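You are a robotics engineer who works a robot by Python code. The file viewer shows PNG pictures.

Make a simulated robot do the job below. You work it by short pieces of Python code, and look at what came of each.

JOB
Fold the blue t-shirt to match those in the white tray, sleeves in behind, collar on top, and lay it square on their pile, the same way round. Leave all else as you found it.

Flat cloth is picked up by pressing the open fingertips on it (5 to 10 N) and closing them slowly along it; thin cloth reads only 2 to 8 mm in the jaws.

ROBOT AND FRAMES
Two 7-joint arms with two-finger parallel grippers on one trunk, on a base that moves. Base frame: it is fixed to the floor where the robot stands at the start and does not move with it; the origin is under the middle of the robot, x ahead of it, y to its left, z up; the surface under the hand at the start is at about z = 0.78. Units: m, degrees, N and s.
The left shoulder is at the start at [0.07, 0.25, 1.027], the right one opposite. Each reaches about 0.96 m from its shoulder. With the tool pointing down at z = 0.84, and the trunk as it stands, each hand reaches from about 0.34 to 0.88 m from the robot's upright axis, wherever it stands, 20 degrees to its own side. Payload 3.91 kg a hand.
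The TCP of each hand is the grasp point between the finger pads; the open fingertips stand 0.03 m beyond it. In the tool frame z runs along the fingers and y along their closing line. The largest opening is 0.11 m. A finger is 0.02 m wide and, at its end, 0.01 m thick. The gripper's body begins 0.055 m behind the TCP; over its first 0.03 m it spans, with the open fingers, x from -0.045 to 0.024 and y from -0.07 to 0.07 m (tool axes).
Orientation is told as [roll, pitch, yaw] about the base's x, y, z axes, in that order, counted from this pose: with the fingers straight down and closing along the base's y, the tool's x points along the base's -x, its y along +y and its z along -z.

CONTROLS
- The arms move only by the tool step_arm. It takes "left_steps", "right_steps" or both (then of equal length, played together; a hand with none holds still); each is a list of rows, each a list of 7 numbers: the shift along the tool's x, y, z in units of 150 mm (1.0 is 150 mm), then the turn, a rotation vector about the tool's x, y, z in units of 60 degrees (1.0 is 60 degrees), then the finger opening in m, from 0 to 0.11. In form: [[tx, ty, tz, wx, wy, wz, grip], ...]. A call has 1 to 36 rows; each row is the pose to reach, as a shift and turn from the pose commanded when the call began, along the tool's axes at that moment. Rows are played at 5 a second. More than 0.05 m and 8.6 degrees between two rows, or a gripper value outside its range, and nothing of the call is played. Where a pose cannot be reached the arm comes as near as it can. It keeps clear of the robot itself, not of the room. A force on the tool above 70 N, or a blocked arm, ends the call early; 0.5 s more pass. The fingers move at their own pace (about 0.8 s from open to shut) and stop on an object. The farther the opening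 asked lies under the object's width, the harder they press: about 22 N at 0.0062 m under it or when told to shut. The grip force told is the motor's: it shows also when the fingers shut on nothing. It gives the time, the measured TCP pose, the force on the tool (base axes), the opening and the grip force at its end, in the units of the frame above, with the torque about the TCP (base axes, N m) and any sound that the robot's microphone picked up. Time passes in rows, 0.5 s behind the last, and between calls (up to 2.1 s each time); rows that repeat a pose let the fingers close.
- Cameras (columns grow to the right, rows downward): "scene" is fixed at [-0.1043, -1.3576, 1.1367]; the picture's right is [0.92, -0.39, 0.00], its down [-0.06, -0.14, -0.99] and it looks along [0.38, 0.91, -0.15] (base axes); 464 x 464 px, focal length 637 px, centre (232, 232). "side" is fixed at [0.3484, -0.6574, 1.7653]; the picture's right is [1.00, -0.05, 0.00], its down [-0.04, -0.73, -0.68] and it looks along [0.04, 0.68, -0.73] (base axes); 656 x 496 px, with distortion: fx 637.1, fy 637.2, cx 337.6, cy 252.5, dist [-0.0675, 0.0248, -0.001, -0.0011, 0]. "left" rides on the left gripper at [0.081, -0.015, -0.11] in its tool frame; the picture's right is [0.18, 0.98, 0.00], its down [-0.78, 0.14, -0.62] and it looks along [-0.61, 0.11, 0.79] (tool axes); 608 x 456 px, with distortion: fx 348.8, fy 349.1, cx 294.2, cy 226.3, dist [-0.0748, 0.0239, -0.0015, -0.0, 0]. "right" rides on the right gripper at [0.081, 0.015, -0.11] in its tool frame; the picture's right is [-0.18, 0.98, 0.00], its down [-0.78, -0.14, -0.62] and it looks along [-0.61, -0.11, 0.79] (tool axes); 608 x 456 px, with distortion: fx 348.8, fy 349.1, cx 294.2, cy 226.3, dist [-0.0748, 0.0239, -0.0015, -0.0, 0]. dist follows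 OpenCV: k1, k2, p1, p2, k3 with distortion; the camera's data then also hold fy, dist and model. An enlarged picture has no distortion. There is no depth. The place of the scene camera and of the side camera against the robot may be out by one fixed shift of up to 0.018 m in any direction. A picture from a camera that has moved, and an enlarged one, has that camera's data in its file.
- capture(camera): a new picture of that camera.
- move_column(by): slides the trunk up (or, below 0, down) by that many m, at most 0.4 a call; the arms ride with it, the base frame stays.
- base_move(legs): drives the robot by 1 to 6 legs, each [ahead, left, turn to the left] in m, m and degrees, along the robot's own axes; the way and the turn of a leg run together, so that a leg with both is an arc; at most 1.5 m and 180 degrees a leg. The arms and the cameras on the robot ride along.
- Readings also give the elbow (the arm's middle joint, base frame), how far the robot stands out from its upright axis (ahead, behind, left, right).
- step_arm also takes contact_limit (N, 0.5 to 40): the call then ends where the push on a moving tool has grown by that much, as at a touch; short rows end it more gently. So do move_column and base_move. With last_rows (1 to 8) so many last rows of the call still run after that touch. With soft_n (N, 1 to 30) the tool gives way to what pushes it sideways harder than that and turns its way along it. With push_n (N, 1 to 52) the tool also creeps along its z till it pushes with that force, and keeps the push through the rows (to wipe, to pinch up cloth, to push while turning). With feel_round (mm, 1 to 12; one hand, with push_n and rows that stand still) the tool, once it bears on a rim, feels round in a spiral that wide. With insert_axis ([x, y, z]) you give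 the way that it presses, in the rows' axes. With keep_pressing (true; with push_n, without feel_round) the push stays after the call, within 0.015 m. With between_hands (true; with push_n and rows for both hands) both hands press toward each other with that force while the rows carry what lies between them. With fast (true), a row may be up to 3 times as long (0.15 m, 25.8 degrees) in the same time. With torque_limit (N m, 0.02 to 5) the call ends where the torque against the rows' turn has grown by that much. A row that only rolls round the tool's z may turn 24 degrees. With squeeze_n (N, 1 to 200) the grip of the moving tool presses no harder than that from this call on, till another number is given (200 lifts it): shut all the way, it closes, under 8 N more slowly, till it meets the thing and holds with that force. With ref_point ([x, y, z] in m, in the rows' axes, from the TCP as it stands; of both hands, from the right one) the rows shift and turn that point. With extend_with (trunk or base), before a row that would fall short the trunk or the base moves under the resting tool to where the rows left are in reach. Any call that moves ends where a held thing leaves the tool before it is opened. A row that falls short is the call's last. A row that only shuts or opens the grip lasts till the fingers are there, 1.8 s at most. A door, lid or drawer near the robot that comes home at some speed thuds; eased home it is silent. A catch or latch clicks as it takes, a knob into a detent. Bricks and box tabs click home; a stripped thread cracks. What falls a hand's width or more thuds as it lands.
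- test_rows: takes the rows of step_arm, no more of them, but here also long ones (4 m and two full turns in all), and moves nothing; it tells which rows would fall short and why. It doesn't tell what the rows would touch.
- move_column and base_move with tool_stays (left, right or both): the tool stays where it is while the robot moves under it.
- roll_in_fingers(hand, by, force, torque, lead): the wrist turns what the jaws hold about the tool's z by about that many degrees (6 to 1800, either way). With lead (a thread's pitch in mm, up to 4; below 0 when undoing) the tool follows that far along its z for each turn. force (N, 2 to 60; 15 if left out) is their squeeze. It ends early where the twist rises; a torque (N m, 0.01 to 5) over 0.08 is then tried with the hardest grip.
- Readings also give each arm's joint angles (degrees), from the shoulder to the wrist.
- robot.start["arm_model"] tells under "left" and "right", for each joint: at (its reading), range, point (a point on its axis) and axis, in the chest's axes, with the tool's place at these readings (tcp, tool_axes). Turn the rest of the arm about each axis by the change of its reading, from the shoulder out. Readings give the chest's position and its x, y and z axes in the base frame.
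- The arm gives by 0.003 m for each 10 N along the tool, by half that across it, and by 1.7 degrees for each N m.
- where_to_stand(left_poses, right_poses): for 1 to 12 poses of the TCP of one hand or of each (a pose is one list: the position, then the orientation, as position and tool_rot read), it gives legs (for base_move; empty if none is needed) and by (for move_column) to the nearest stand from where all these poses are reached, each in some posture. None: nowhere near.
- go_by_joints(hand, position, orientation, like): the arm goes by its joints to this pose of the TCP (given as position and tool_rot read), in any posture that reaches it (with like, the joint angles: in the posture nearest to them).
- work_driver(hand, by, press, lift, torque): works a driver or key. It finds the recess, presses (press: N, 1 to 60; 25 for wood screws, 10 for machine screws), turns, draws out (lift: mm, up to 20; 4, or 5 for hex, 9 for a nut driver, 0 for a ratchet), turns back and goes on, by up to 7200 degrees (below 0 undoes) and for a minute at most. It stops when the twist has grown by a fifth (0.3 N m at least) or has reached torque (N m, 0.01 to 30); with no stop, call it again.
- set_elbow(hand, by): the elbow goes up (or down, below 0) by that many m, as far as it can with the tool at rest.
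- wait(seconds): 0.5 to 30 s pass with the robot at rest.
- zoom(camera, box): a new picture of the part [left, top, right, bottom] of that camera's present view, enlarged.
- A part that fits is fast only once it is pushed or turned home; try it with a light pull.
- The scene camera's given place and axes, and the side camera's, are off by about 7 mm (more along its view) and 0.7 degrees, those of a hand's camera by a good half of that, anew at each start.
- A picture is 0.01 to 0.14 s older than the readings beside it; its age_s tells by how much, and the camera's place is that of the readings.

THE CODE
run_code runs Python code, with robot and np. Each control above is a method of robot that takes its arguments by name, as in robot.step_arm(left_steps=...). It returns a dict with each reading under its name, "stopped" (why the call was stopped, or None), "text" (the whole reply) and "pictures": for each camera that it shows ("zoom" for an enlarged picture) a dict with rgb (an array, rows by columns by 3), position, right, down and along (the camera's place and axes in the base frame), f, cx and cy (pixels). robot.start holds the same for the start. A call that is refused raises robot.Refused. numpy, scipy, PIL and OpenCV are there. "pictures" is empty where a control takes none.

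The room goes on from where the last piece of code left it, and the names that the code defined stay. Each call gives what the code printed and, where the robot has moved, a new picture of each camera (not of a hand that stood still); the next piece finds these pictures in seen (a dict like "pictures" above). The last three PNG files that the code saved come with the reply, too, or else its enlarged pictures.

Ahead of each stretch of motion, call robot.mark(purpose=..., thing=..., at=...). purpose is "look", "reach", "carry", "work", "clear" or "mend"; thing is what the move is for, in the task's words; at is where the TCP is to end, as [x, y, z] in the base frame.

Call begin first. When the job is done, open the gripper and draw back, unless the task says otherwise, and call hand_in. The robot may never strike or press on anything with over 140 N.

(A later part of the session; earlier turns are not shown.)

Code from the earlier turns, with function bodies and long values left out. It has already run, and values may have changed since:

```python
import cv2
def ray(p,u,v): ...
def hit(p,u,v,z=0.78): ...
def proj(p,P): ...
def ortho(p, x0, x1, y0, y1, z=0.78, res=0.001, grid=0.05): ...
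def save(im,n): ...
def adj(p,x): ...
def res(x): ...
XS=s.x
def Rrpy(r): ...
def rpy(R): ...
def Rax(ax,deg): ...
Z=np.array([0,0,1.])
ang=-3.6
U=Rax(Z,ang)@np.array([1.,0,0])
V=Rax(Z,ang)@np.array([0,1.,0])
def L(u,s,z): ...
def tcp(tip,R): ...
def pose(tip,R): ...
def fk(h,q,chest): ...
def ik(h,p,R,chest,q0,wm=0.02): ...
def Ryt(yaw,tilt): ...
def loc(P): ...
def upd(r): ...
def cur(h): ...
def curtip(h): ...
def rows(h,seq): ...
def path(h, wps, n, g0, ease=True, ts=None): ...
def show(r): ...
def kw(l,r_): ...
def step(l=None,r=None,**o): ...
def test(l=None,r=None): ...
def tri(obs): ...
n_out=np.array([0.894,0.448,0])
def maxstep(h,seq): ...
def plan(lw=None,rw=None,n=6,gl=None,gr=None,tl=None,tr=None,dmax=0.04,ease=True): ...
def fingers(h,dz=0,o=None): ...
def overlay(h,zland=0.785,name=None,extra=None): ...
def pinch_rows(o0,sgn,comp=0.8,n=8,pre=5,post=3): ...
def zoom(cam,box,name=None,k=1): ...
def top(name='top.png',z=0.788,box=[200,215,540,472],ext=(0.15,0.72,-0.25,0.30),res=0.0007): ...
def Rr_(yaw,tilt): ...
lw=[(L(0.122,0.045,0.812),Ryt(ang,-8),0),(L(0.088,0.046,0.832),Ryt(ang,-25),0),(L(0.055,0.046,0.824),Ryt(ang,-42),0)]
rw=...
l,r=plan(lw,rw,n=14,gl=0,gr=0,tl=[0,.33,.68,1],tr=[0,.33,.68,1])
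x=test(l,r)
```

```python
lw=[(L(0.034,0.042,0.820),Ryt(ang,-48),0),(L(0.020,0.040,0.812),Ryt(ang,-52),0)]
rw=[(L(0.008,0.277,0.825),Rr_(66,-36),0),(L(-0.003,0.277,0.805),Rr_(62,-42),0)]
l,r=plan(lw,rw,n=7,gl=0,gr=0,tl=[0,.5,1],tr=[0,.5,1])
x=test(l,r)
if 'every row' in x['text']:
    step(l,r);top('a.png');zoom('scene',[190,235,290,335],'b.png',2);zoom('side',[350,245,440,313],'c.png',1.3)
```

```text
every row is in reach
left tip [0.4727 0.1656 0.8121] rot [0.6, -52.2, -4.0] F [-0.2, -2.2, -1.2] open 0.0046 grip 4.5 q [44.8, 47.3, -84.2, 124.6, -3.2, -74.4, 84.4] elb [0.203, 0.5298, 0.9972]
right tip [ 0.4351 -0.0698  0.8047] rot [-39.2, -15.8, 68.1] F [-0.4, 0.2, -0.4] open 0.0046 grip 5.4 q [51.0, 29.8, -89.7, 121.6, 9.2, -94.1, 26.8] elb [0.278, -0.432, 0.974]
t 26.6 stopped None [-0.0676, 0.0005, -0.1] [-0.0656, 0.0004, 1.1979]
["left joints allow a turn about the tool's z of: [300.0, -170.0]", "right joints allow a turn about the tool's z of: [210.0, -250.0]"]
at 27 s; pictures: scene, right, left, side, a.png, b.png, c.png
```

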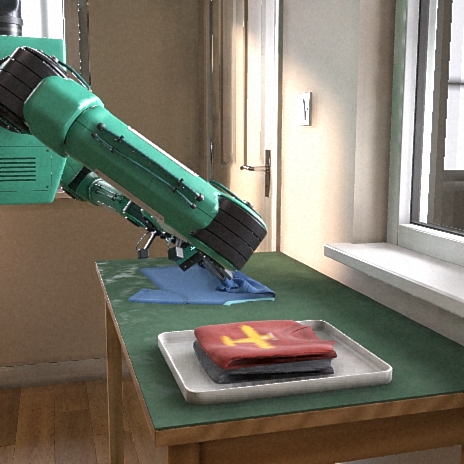

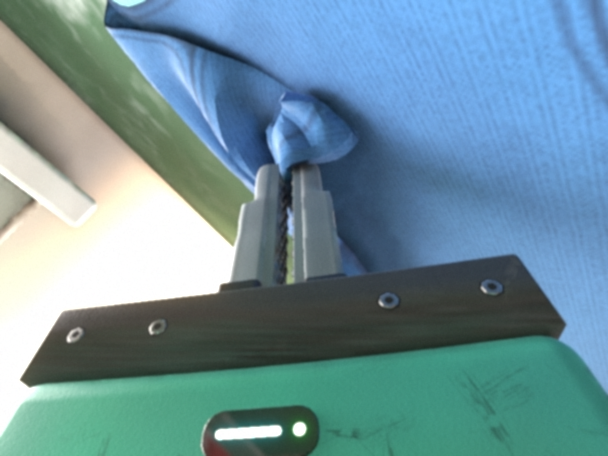

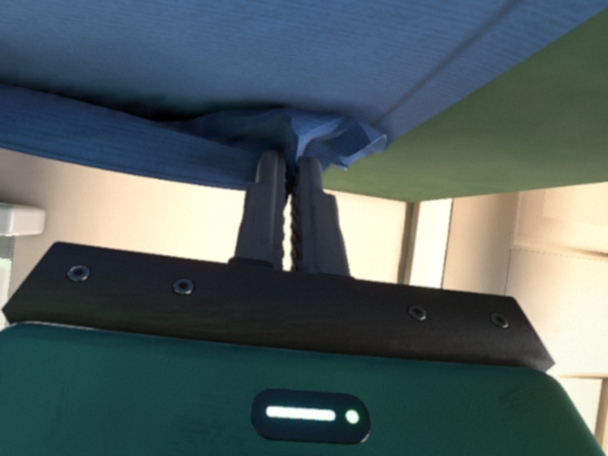

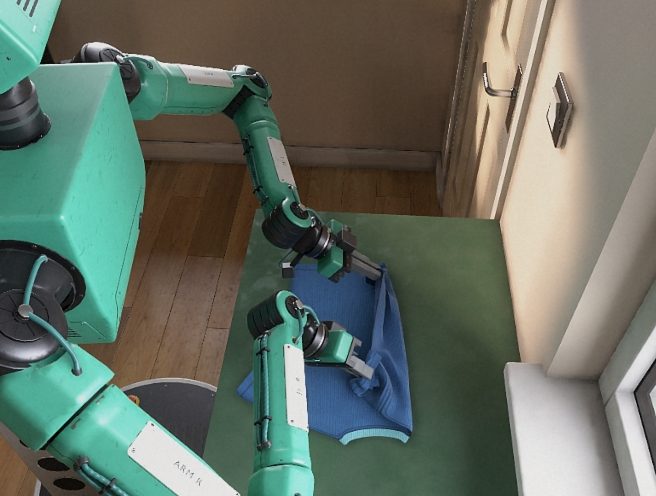

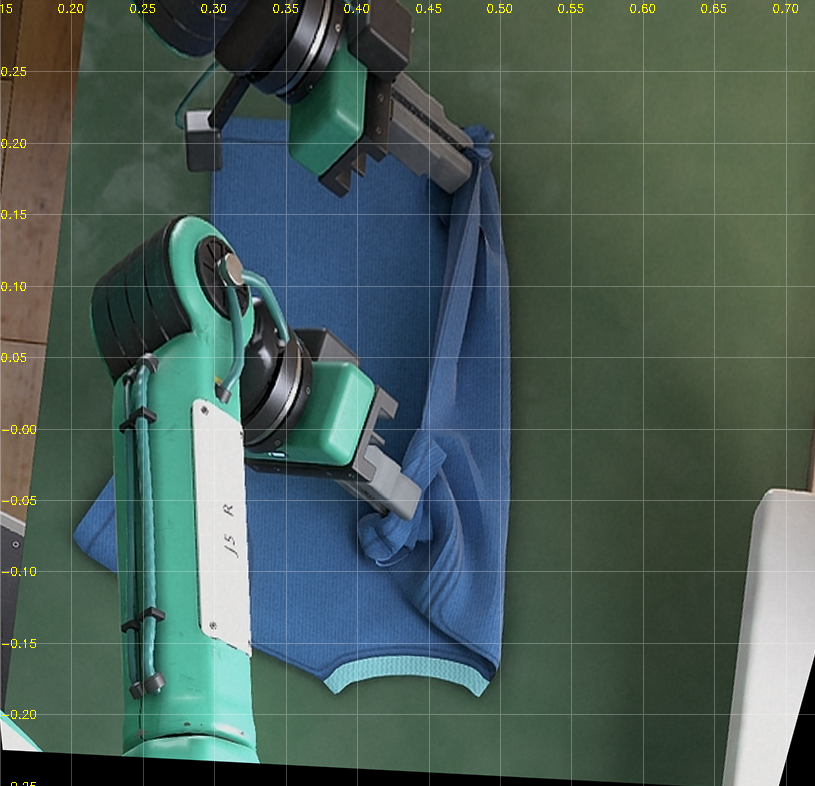

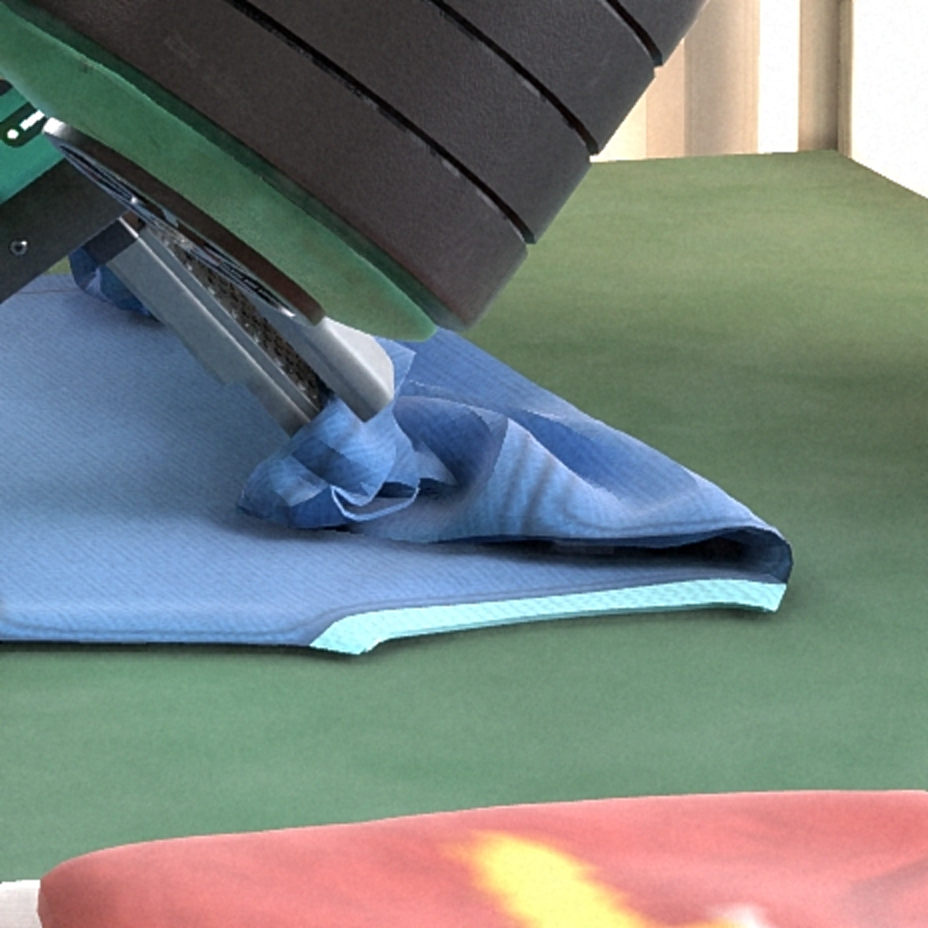

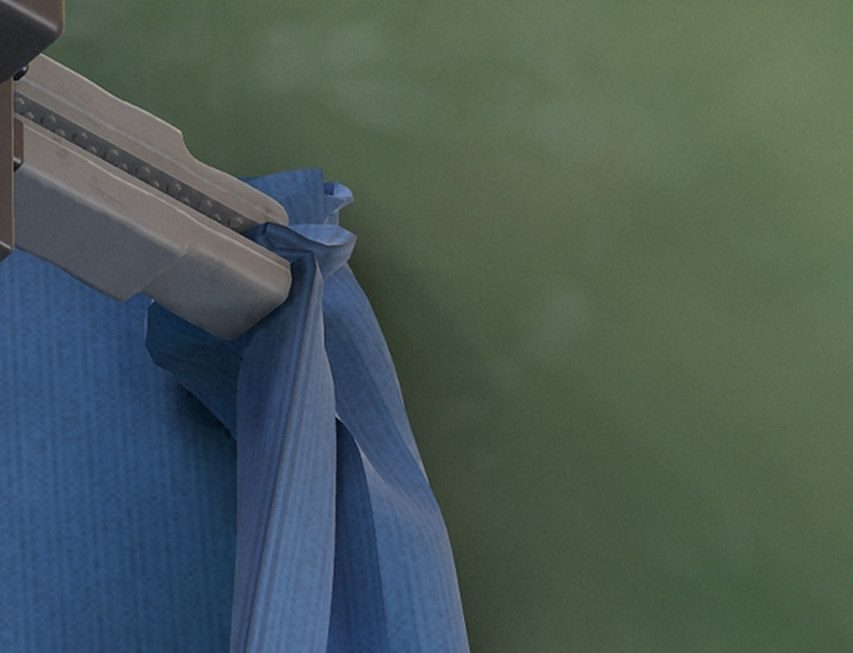

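```python
robot.mark(purpose='mend',thing='far side fold of the blue t-shirt, laid too narrow',at=list(map(float,L(0.05,0.04,0.83))))
lw=[(L(0.048,0.040,0.826),Ryt(ang,-52),0),(L(0.066,0.040,0.829),Ryt(ang,-52),0),(L(0.054,0.040,0.813),Ryt(ang,-54),0)]
rw=[(L(0.030,0.279,0.840),Rr_(62,-42),0),(L(0.062,0.281,0.853),Rr_(62,-42),0),(L(0.030,0.281,0.809),Rr_(62,-44),0)]
l,r=plan(lw,rw,n=13,gl=0,gr=0,tl=[0,.28,.55,1],tr=[0,.28,.55,1])
x=test(l,r)
if 'every row' in x['text']:
    step(l,r);top('a.png');zoom('scene',[190,235,290,335],'b.png',2);zoom('side',[350,245,440,313],'c.png',1.3)
```

```text
every row is in reach
left tip [0.5061 0.1633 0.8125] rot [-0.1, -53.7, -3.7] F [0.1, -2.5, -0.9] open 0.0046 grip 4.5 q [47.0, 46.0, -84.1, 120.1, -2.5, -70.8, 84.4] elb [0.2161, 0.524, 1.0008]
right tip [ 0.4668 -0.0755  0.8093] rot [-41.6, -16.8, 68.0] F [-0.6, 0.1, -0.2] open 0.0046 grip 5.0 q [51.9, 30.3, -88.4, 118.7, 8.3, -91.3, 25.7] elb [0.281, -0.435, 0.9801]
t 29.7 stopped None [-0.0676, 0.0005, -0.1] [-0.0655, 0.0006, 1.1982]
["left joints allow a turn about the tool's z of: [300.0, -170.0]", "right joints allow a turn about the tool's z of: [210.0, -250.0]"]
at 30 s; pictures: scene, right, left, side, a.png, b.png, c.png
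```

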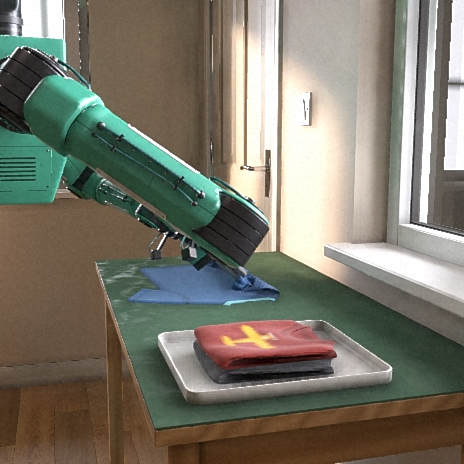

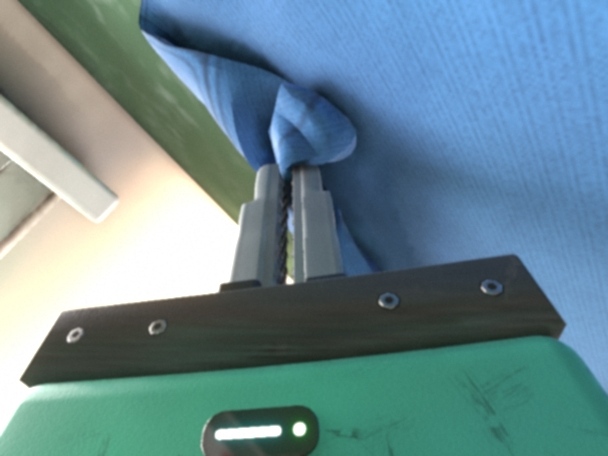

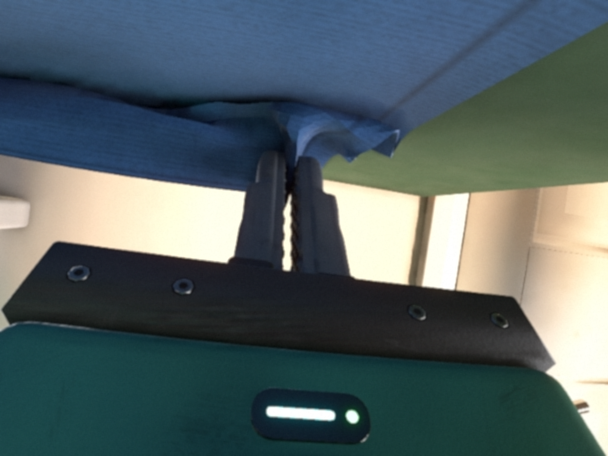

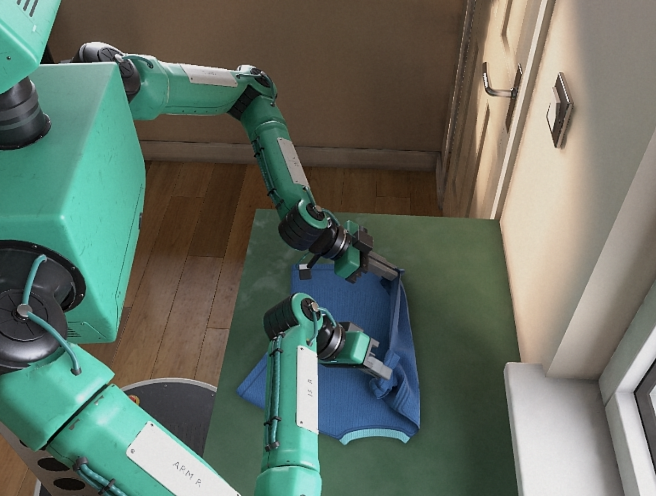

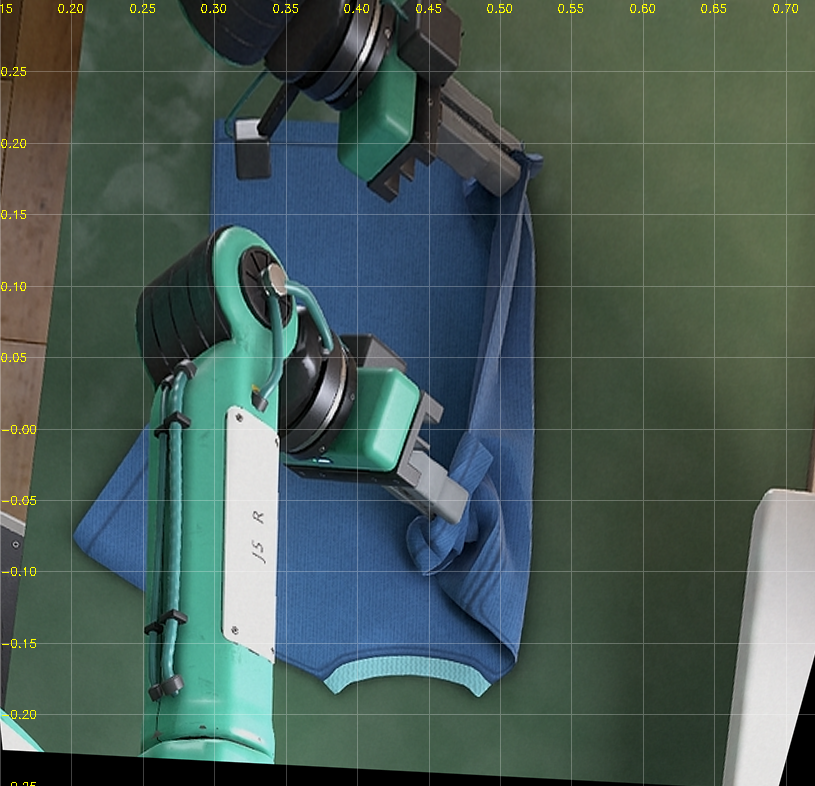

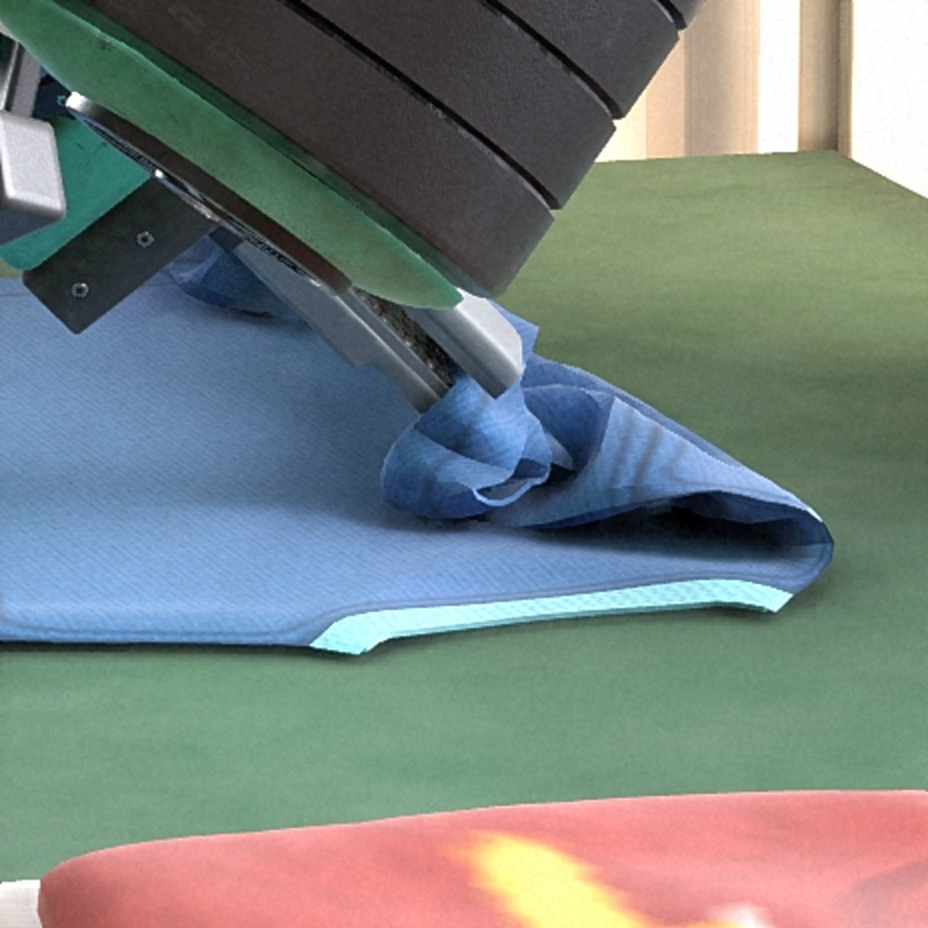

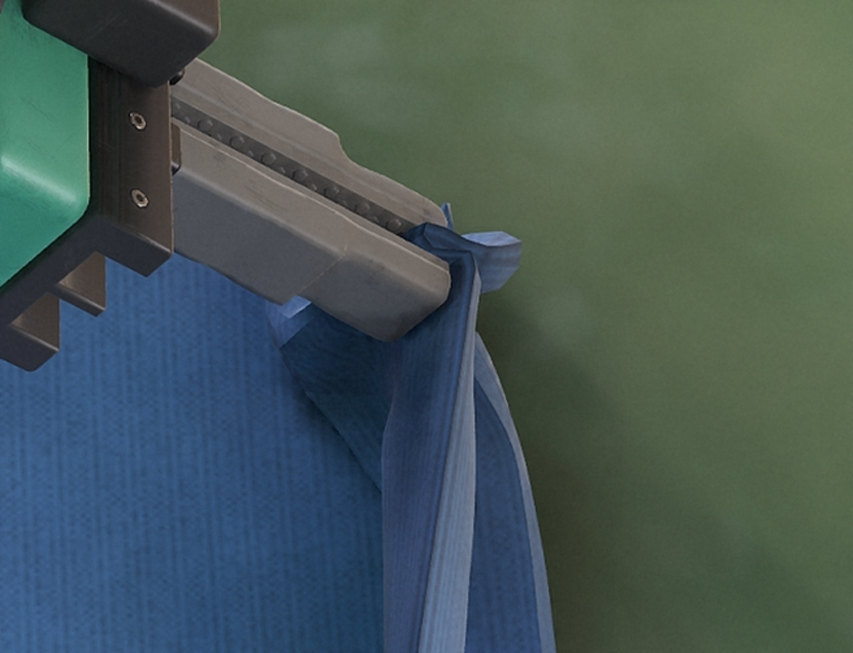

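```python
robot.mark(purpose='clear',thing='far flap of the blue t-shirt',at=list(map(float,L(-0.06,0.04,0.89))))
pR,RRn=cur('right');tR=curtip('right')
lw=[(L(0.042,0.040,0.814),Ryt(ang,-54),0.0),(L(0.030,0.034,0.816),Ryt(ang,-54),0.03),(L(0.0,0.032,0.826),Ryt(ang,-48),0.04),(L(-0.06,0.035,0.865),Ryt(ang,-22),0.04)]
rw=[(tR-0.004*U,RRn,0.0),(tR-0.012*U-0.009*RRn[:,1],RRn,0.03),(tR-0.045*U+Z*0.02,Rr_(62,-38),0.04),(L(-0.09,0.275,0.87),Rr_(60,-14),0.04)]
l,r=plan(lw,rw,n=14,gl=0,gr=0,tl=[0,.15,.4,.62,1],tr=[0,.15,.4,.62,1],ease=False)
x=test(l,r)
if 'every row' in x['text']:
    step(l,r);top('a.png');zoom('scene',[190,235,290,335],'b.png',2)
```

```text
every row is in reach
left tip [0.3926 0.1751 0.8651] rot [-0.1, -22.2, -3.5] F [0.1, -1.0, -0.7] open 0.041 grip 0.0 q [55.6, 49.5, -77.1, 134.0, 42.9, -89.8, 76.5] elb [0.2299, 0.5418, 1.047]
right tip [ 0.3485 -0.0628  0.8693] rot [-12.7, -6.2, 60.8] F [-0.2, 0.0, -0.1] open 0.0407 grip 0.1 q [56.8, 28.1, -78.5, 129.5, 49.3, -105.6, 31.3] elb [0.306, -0.421, 1.0039]
t 33.5 stopped None [-0.0676, 0.0005, -0.1] [-0.0655, 0.0007, 1.198]
["left joints allow a turn about the tool's z of: [280.0, -140.0]", "right joints allow a turn about the tool's z of: [150.0, -240.0]"]
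at 34 s; pictures: scene, right, left, side, a.png, b.png
```

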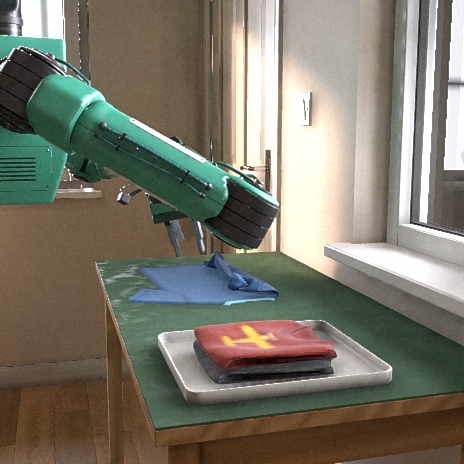

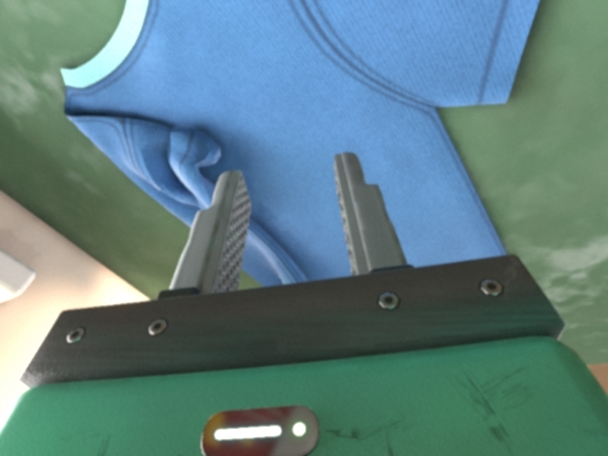

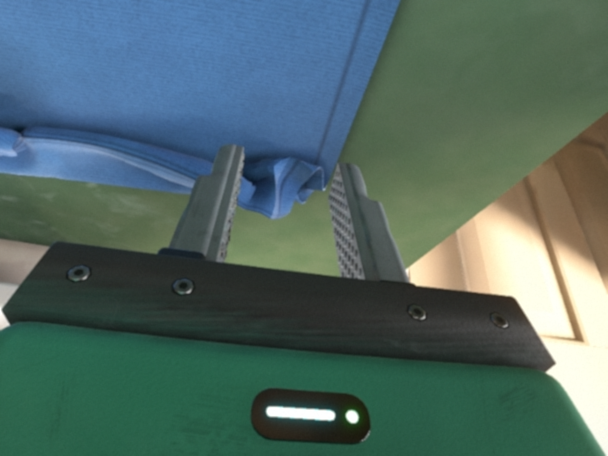

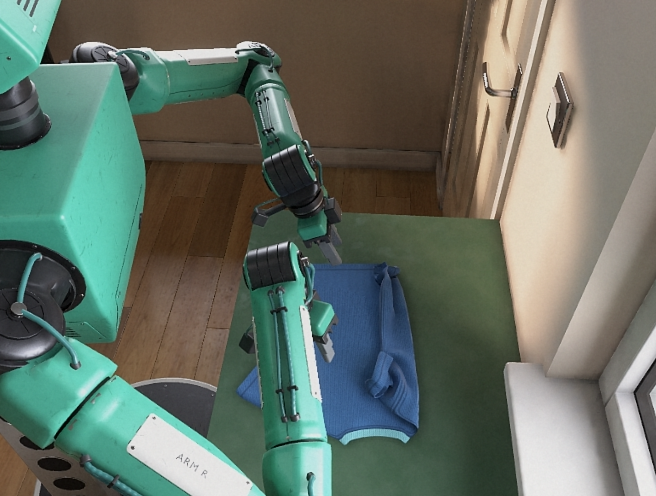

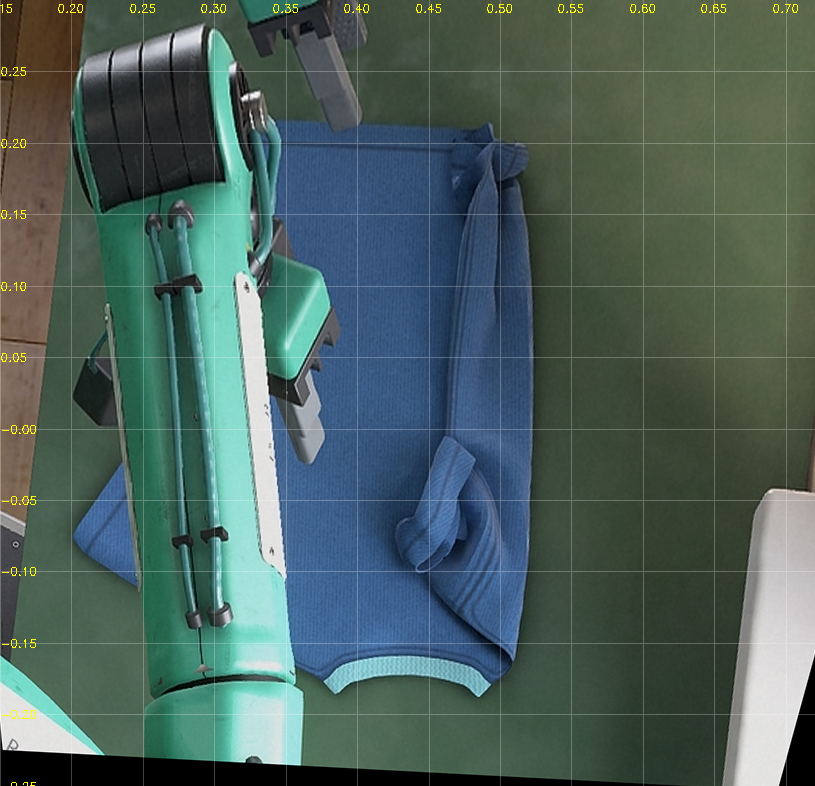

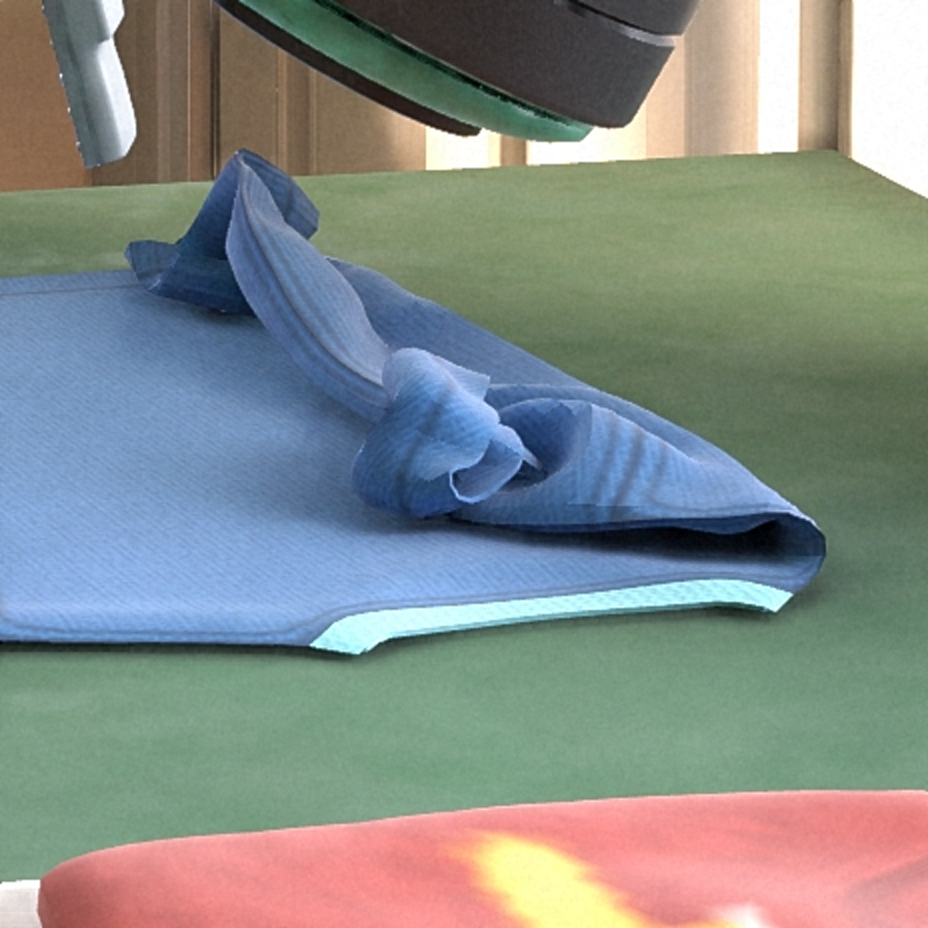

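```python
zoom('side',[350,245,440,313],'a.png',1.4)
zoom('side',[345,340,445,416],'b.png',1.4)
zoom('left',[190,120,350,240],'c.png',1.5)
```

```text
at 34 s; pictures: a.png, b.png, c.png
```

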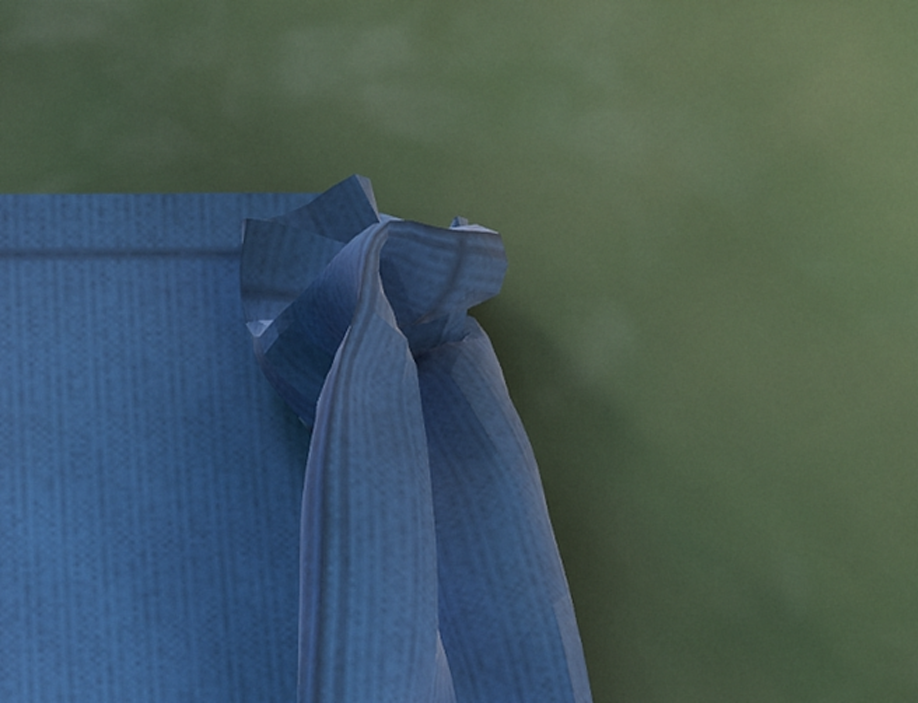

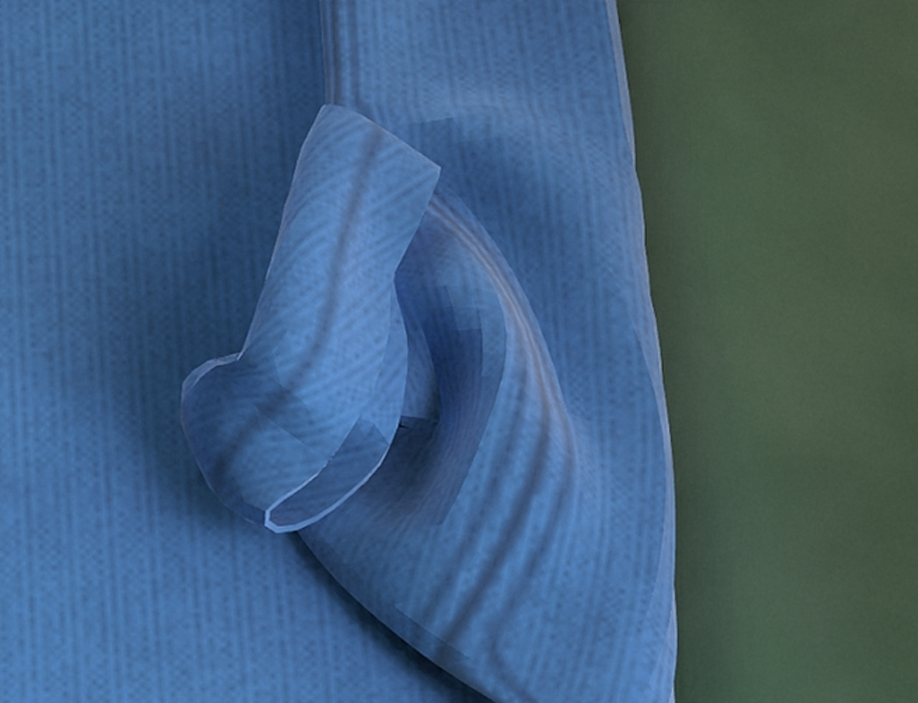

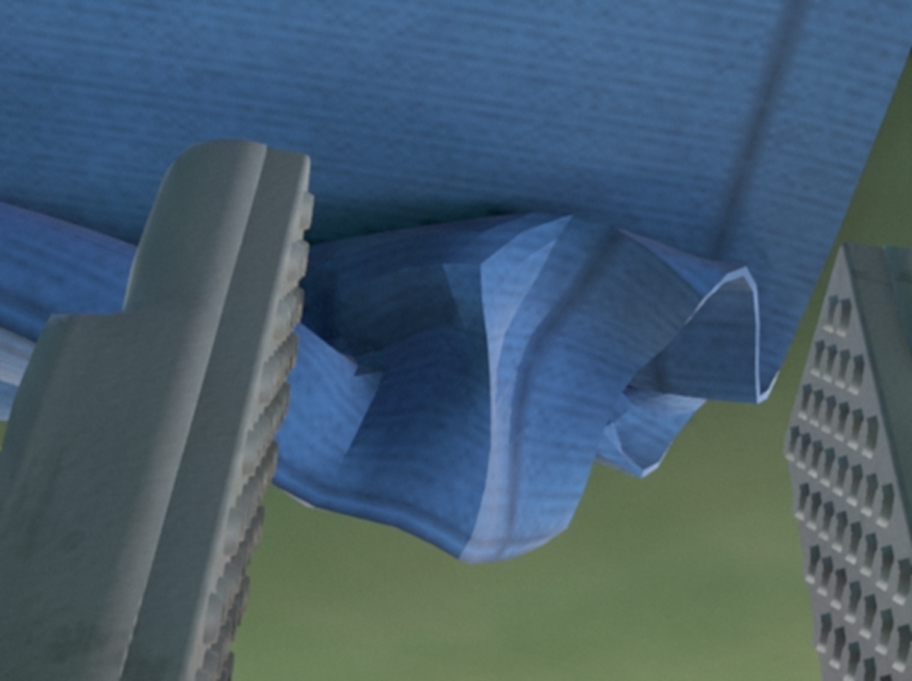

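```python
zoom('right',[50,80,270,245],'a.png',1.5)
zoom('scene',[200,245,260,305],'b.png',2)
```

```text
at 34 s; pictures: a.png, b.png
```

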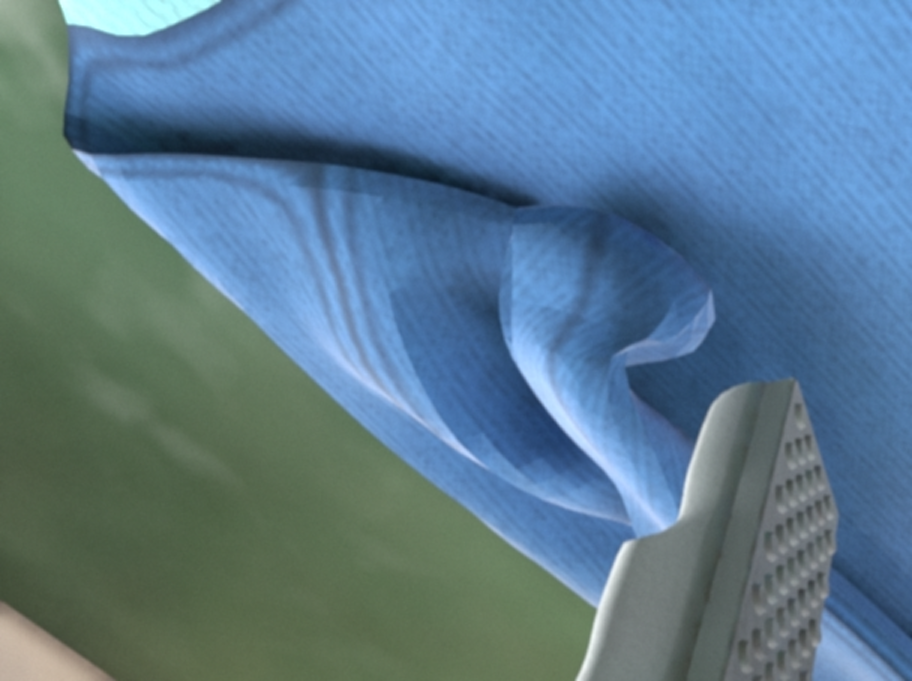

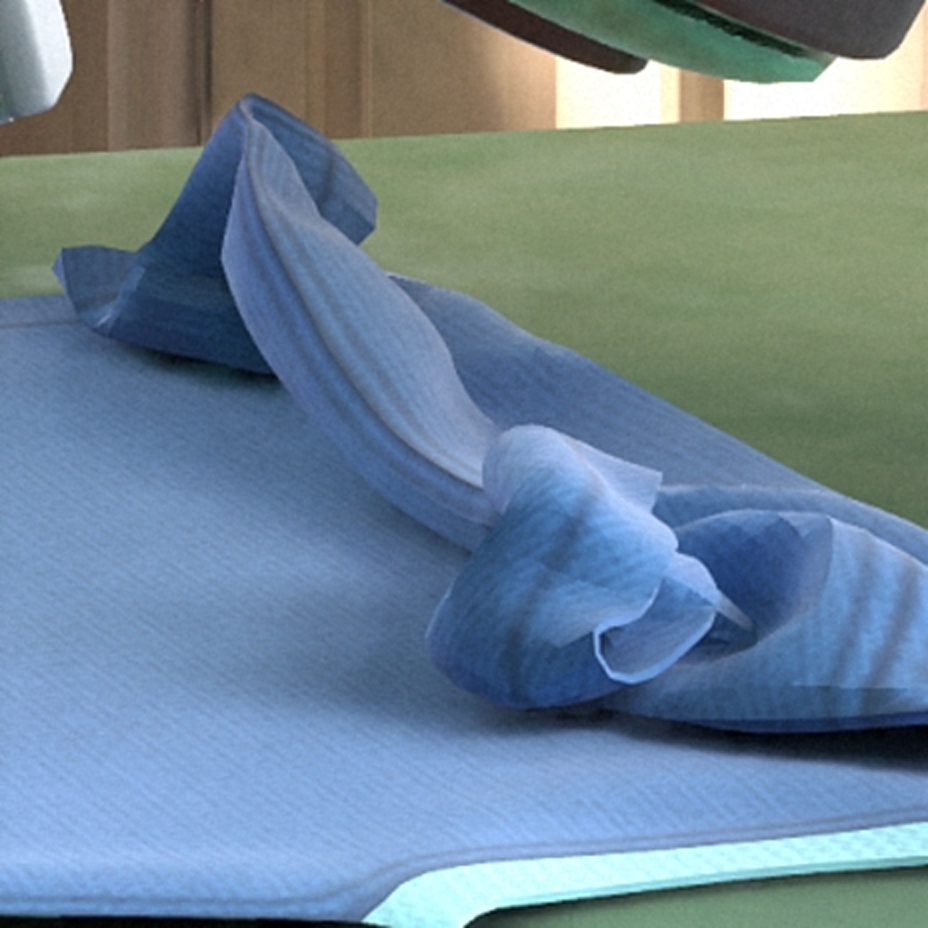

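```python
def zp(cam,box,k):
    p=zoom(cam,box);p=adj(p,XS) if cam=='scene' else p
    return lambda u,v:(p,u/k,v/k)
sa=zp('side',[350,245,440,313],1.4);sb=zp('side',[345,340,445,416],1.4);sc=zp('scene',[200,245,260,305],2)
lc=zp('left',[190,120,350,240],1.5);rc=zp('right',[50,80,270,245],1.5)
print('peak',tri([sa(388,224),sc(250,95)]),tri([sa(388,224),lc(465,560)]))
print('corner',tri([sa(502,236),sc(375,200)]),tri([sa(502,236),lc(568,528)]))
print('corner low',tri([sa(505,275),sc(372,232)]))
print('bulge a',tri([sa(245,220),sc(62,250)]),tri([sa(245,220),lc(745,268)]))
print('bulge b',tri([sa(360,177),lc(762,400)]))
print('bulge c',tri([sa(460,218),lc(645,475)]))
print('cuff bottom corner',tri([sb(440,168),sc(660,472)]))
print('cuff top corner',tri([sb(268,520),sc(598,632)]))
print('cuff mid',tri([sb(390,432),sc(680,552)]))
print('foldback bottom',tri([sb(325,105),sc(505,432)]))
print('roll outer',tri([sb(183,400),sc(430,635)]),tri([sb(185,385),rc(712,300)]))
print('armhole crest',tri([sb(505,330),sc(830,518)]))
```

```text
peak (array([0.4911, 0.1622, 0.831 ]), [array([1.9, 0.8]), array([-1.5, -0.6])]) (array([0.4912, 0.1654, 0.8279]), [array([ 0.4, -0.3]), array([-0.4, -0.6])])
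corner (array([0.5178, 0.1762, 0.8091]), [array([6.9, 3. ]), array([-5.8, -1.5])]) (array([0.5166, 0.1803, 0.8053]), [array([-0.1,  1.2]), array([0.8, 1. ])])
corner low (array([0.5168, 0.171 , 0.8043]), [array([2. , 0.9]), array([-1.6, -0.6])])
bulge a (array([0.4678, 0.1909, 0.8009]), [array([3.2, 1.4]), array([-2.7, -0.9])]) (array([0.4679, 0.1988, 0.7919]), [array([-0.4,  1.6]), array([1.2, 1.8])])
bulge b (array([0.4915, 0.2056, 0.7958]), [array([-0.3,  1.7]), array([1.3, 1.8])])
bulge c (array([0.5099, 0.191 , 0.7987]), [array([-0.3,  1.7]), array([1.2, 1.7])])
cuff bottom corner (array([ 0.4806, -0.0352,  0.8084]), [array([2.1, 1. ]), array([-1.9, -0.6])])
cuff top corner (array([ 0.4403, -0.1073,  0.8035]), [array([1. , 0.6]), array([-0.9, -0.4])])
cuff mid (array([ 0.462 , -0.0922,  0.8096]), [array([-7.8, -3.3]), array([7.8, 1. ])])
foldback bottom (array([ 0.4597, -0.0235,  0.8138]), [array([4.4, 2. ]), array([-4.2, -1.1])])
roll outer (array([ 0.427 , -0.0773,  0.7974]), [array([0.9, 0.5]), array([-0.8, -0.4])]) (array([ 0.427 , -0.0751,  0.7976]), [array([-1. ,  3.8]), array([0.7, 3.7])])
armhole crest (array([ 0.4898, -0.0731,  0.809 ]), [array([6.4, 3. ]), array([-6.1, -1.3])])
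at 34 s; pictures: 064_zoom.png, 065_zoom.png, 066_zoom.png
```

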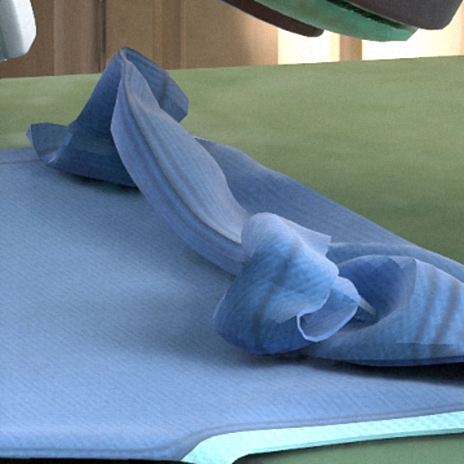

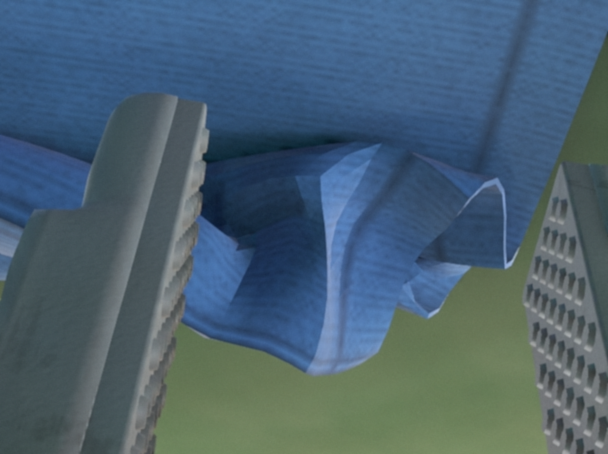

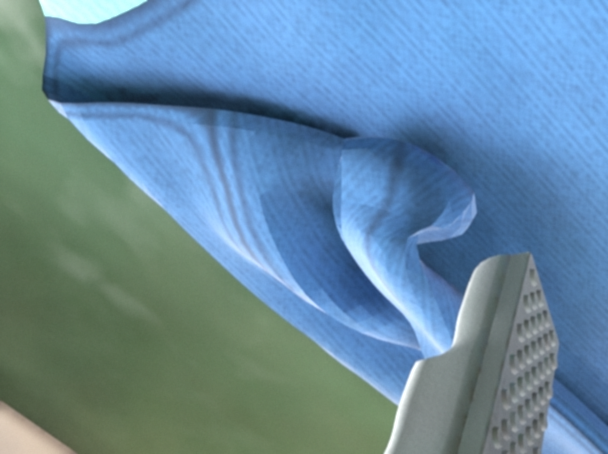

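```python
robot.mark(purpose='mend',thing='bunched far sleeve and hem corner of the blue t-shirt',at=[0.495,-0.104,0.82])
Rs_=Ryt(67,0);Rs_=Rax(Rs_[:,0],-4)@Rs_
print(Rs_.round(3))
RLc=Ryt(8,35)
Ctip=np.array([0.503,0.176,0.808])
PS=np.array([0.492,-0.103,0.825])
lw=[(np.array([0.47,0.178,0.875]),Ryt(3,10),0.035),(Ctip-0.035*RLc[:,2],RLc,0.032)]
rw=[(np.array([0.45,-0.09,0.855]),Rs_,0.01),(PS,Rs_,0.0)]
l,r=plan(lw,rw,n=10,tl=[0,.55,1],tr=[0,.65,1])
x=test(l,r)
if 'every row' in x['text'] and Rs_[2,1]>0:
    step(l,r);overlay('right',0.79)
    zoom('left',[190,70,410,235],'c.png',1.5)
```

```text
[[-0.391 -0.918 -0.064]
 [-0.921  0.39   0.027]
 [ 0.     0.07  -0.998]]
every row is in reach
left tip [0.5228 0.1784 0.8371] rot [-0.4, 35.1, 8.1] F [-0.2, 1.1, 0.9] open 0.0323 grip 0.1 q [69.1, 26.6, -79.5, 65.8, 98.7, -106.7, 49.1] elb [0.3439, 0.411, 1.07]
right tip [ 0.4914 -0.103   0.825 ] rot [4.1, 0.0, 66.8] F [-0.1, 0.2, -0.5] open 0.0 grip 17.1 q [61.2, 29.5, -73.7, 96.9, 69.4, -94.0, -3.6] elb [0.3168, -0.43, 1.0299]
t 36.0 stopped None [-0.0676, 0.0005, -0.1] [-0.064, 0.0002, 1.1971]
["left joints allow a turn about the tool's z of: [220.0, -120.0]", "right joints allow a turn about the tool's z of: [190.0, -170.0]"]
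at 36 s; pictures: scene, right, left, side, right.png, c.png
```

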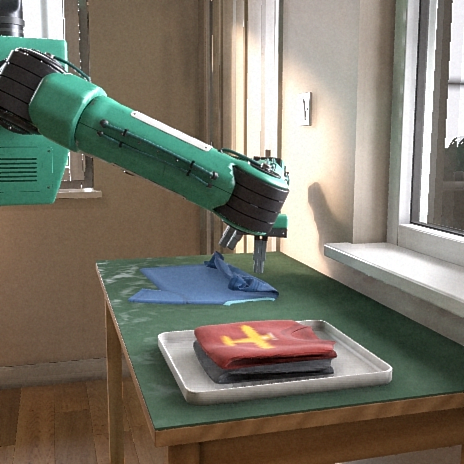

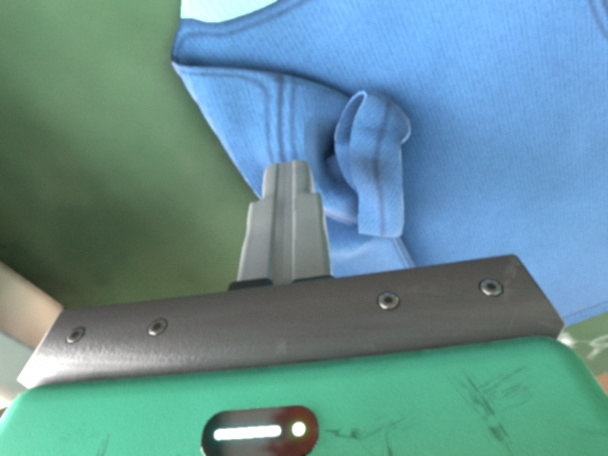

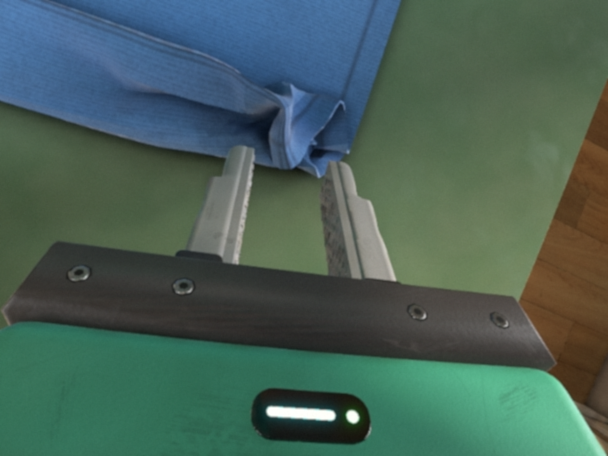

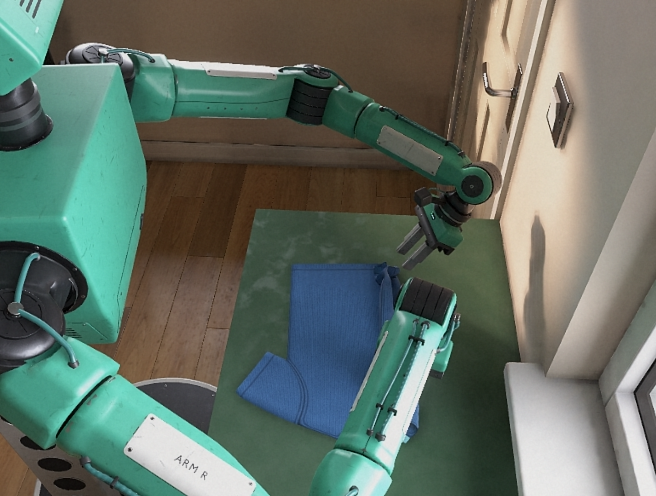

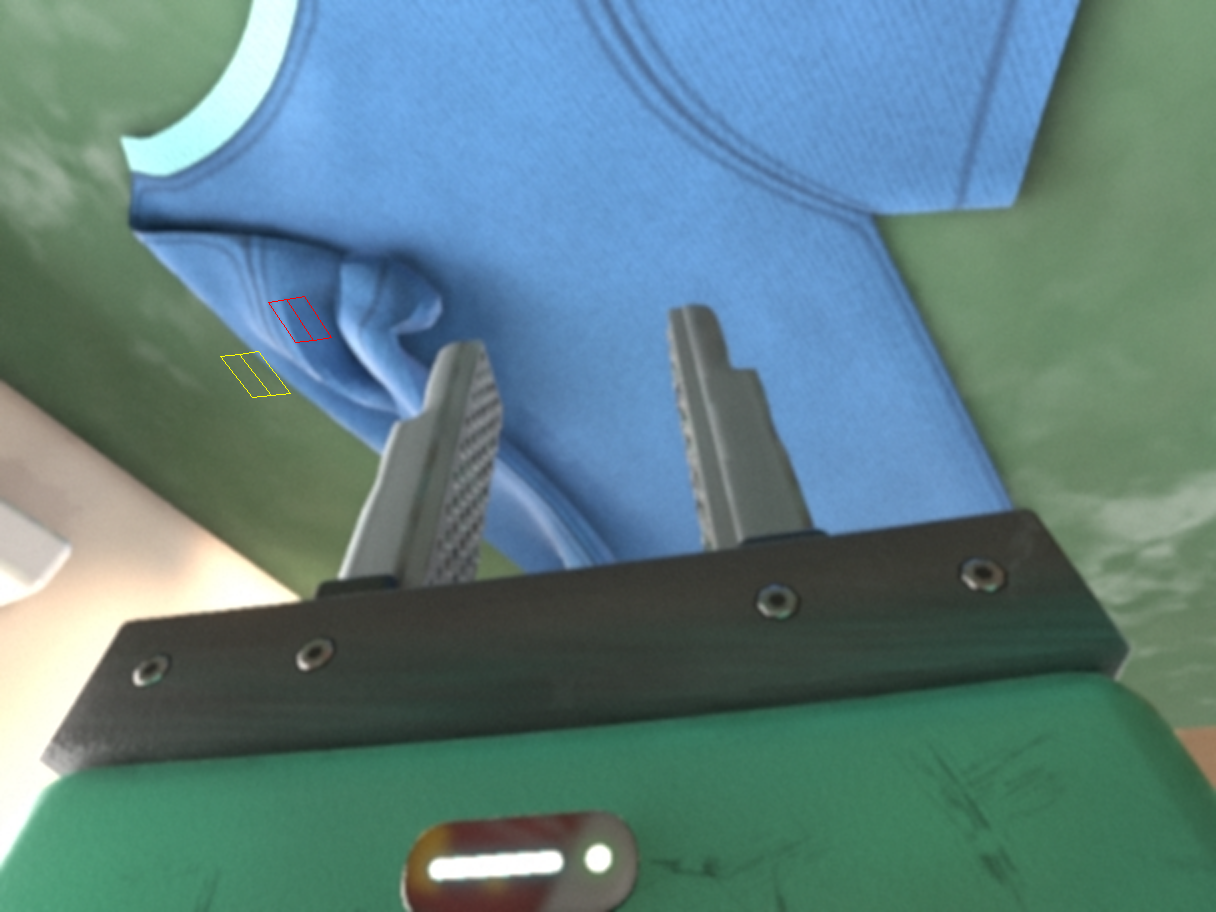

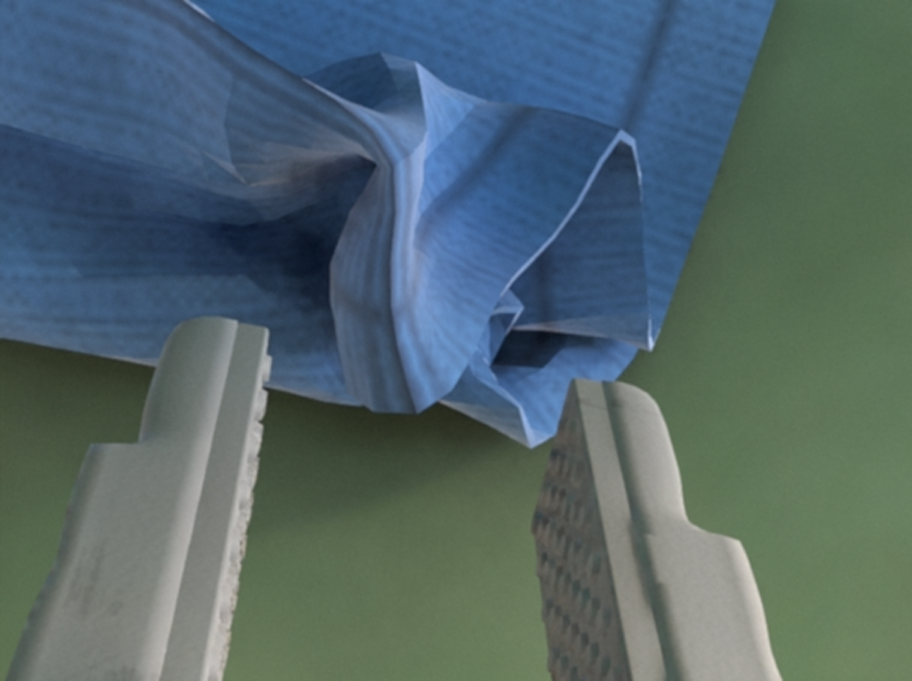

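```python
Ctip=np.array([0.5035,0.177,0.8055])
lw=[(Ctip,RLc,0.028),(Ctip,RLc,0.028)]
rw=[(np.array([0.493,-0.102,0.792]),Rs_,0.0),(np.array([0.493,-0.102,0.779]),Rs_,0.0)]
l,r=plan(lw,rw,n=10,tl=[0,.7,1],tr=[0,.7,1],gr=0,ease=False)
step(l,r,contact_limit=3)
zoom('left',[190,70,410,235],'c.png',1.5)
```

```text
left tip [0.5031 0.1772 0.8047] rot [0.2, 35.2, 8.1] F [-0.1, 0.2, -0.3] open 0.0281 grip 0.0 q [66.1, 27.3, -80.1, 68.1, 97.0, -104.3, 49.7] elb [0.335, 0.4161, 1.0531]
right tip [ 0.4935 -0.1019  0.7838] rot [4.1, 0.1, 67.2] F [-0.2, -0.6, 1.8] open 0.0 grip 17.2 q [58.5, 28.5, -75.2, 93.5, 66.5, -90.7, -5.9] elb [0.3111, -0.4242, 1.0129]
t 39.0 stopped stopped in row 10 (right hand): the force on the tool changed by as much as was asked; the commanded pose now lies on the row's line, as far along as the tool got [-0.0676, 0.0005, -0.1] [-0.0644, 0.0001, 1.1971]
["left joints allow a turn about the tool's z of: [220.0, -120.0]", "right joints allow a turn about the tool's z of: [200.0, -170.0]", "stopped in row 10 (right hand): the force on the tool changed by as much as was asked; the commanded pose now lies on the row's line, as far along as the tool got"]
at 39 s; pictures: scene, right, left, side, c.png
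```

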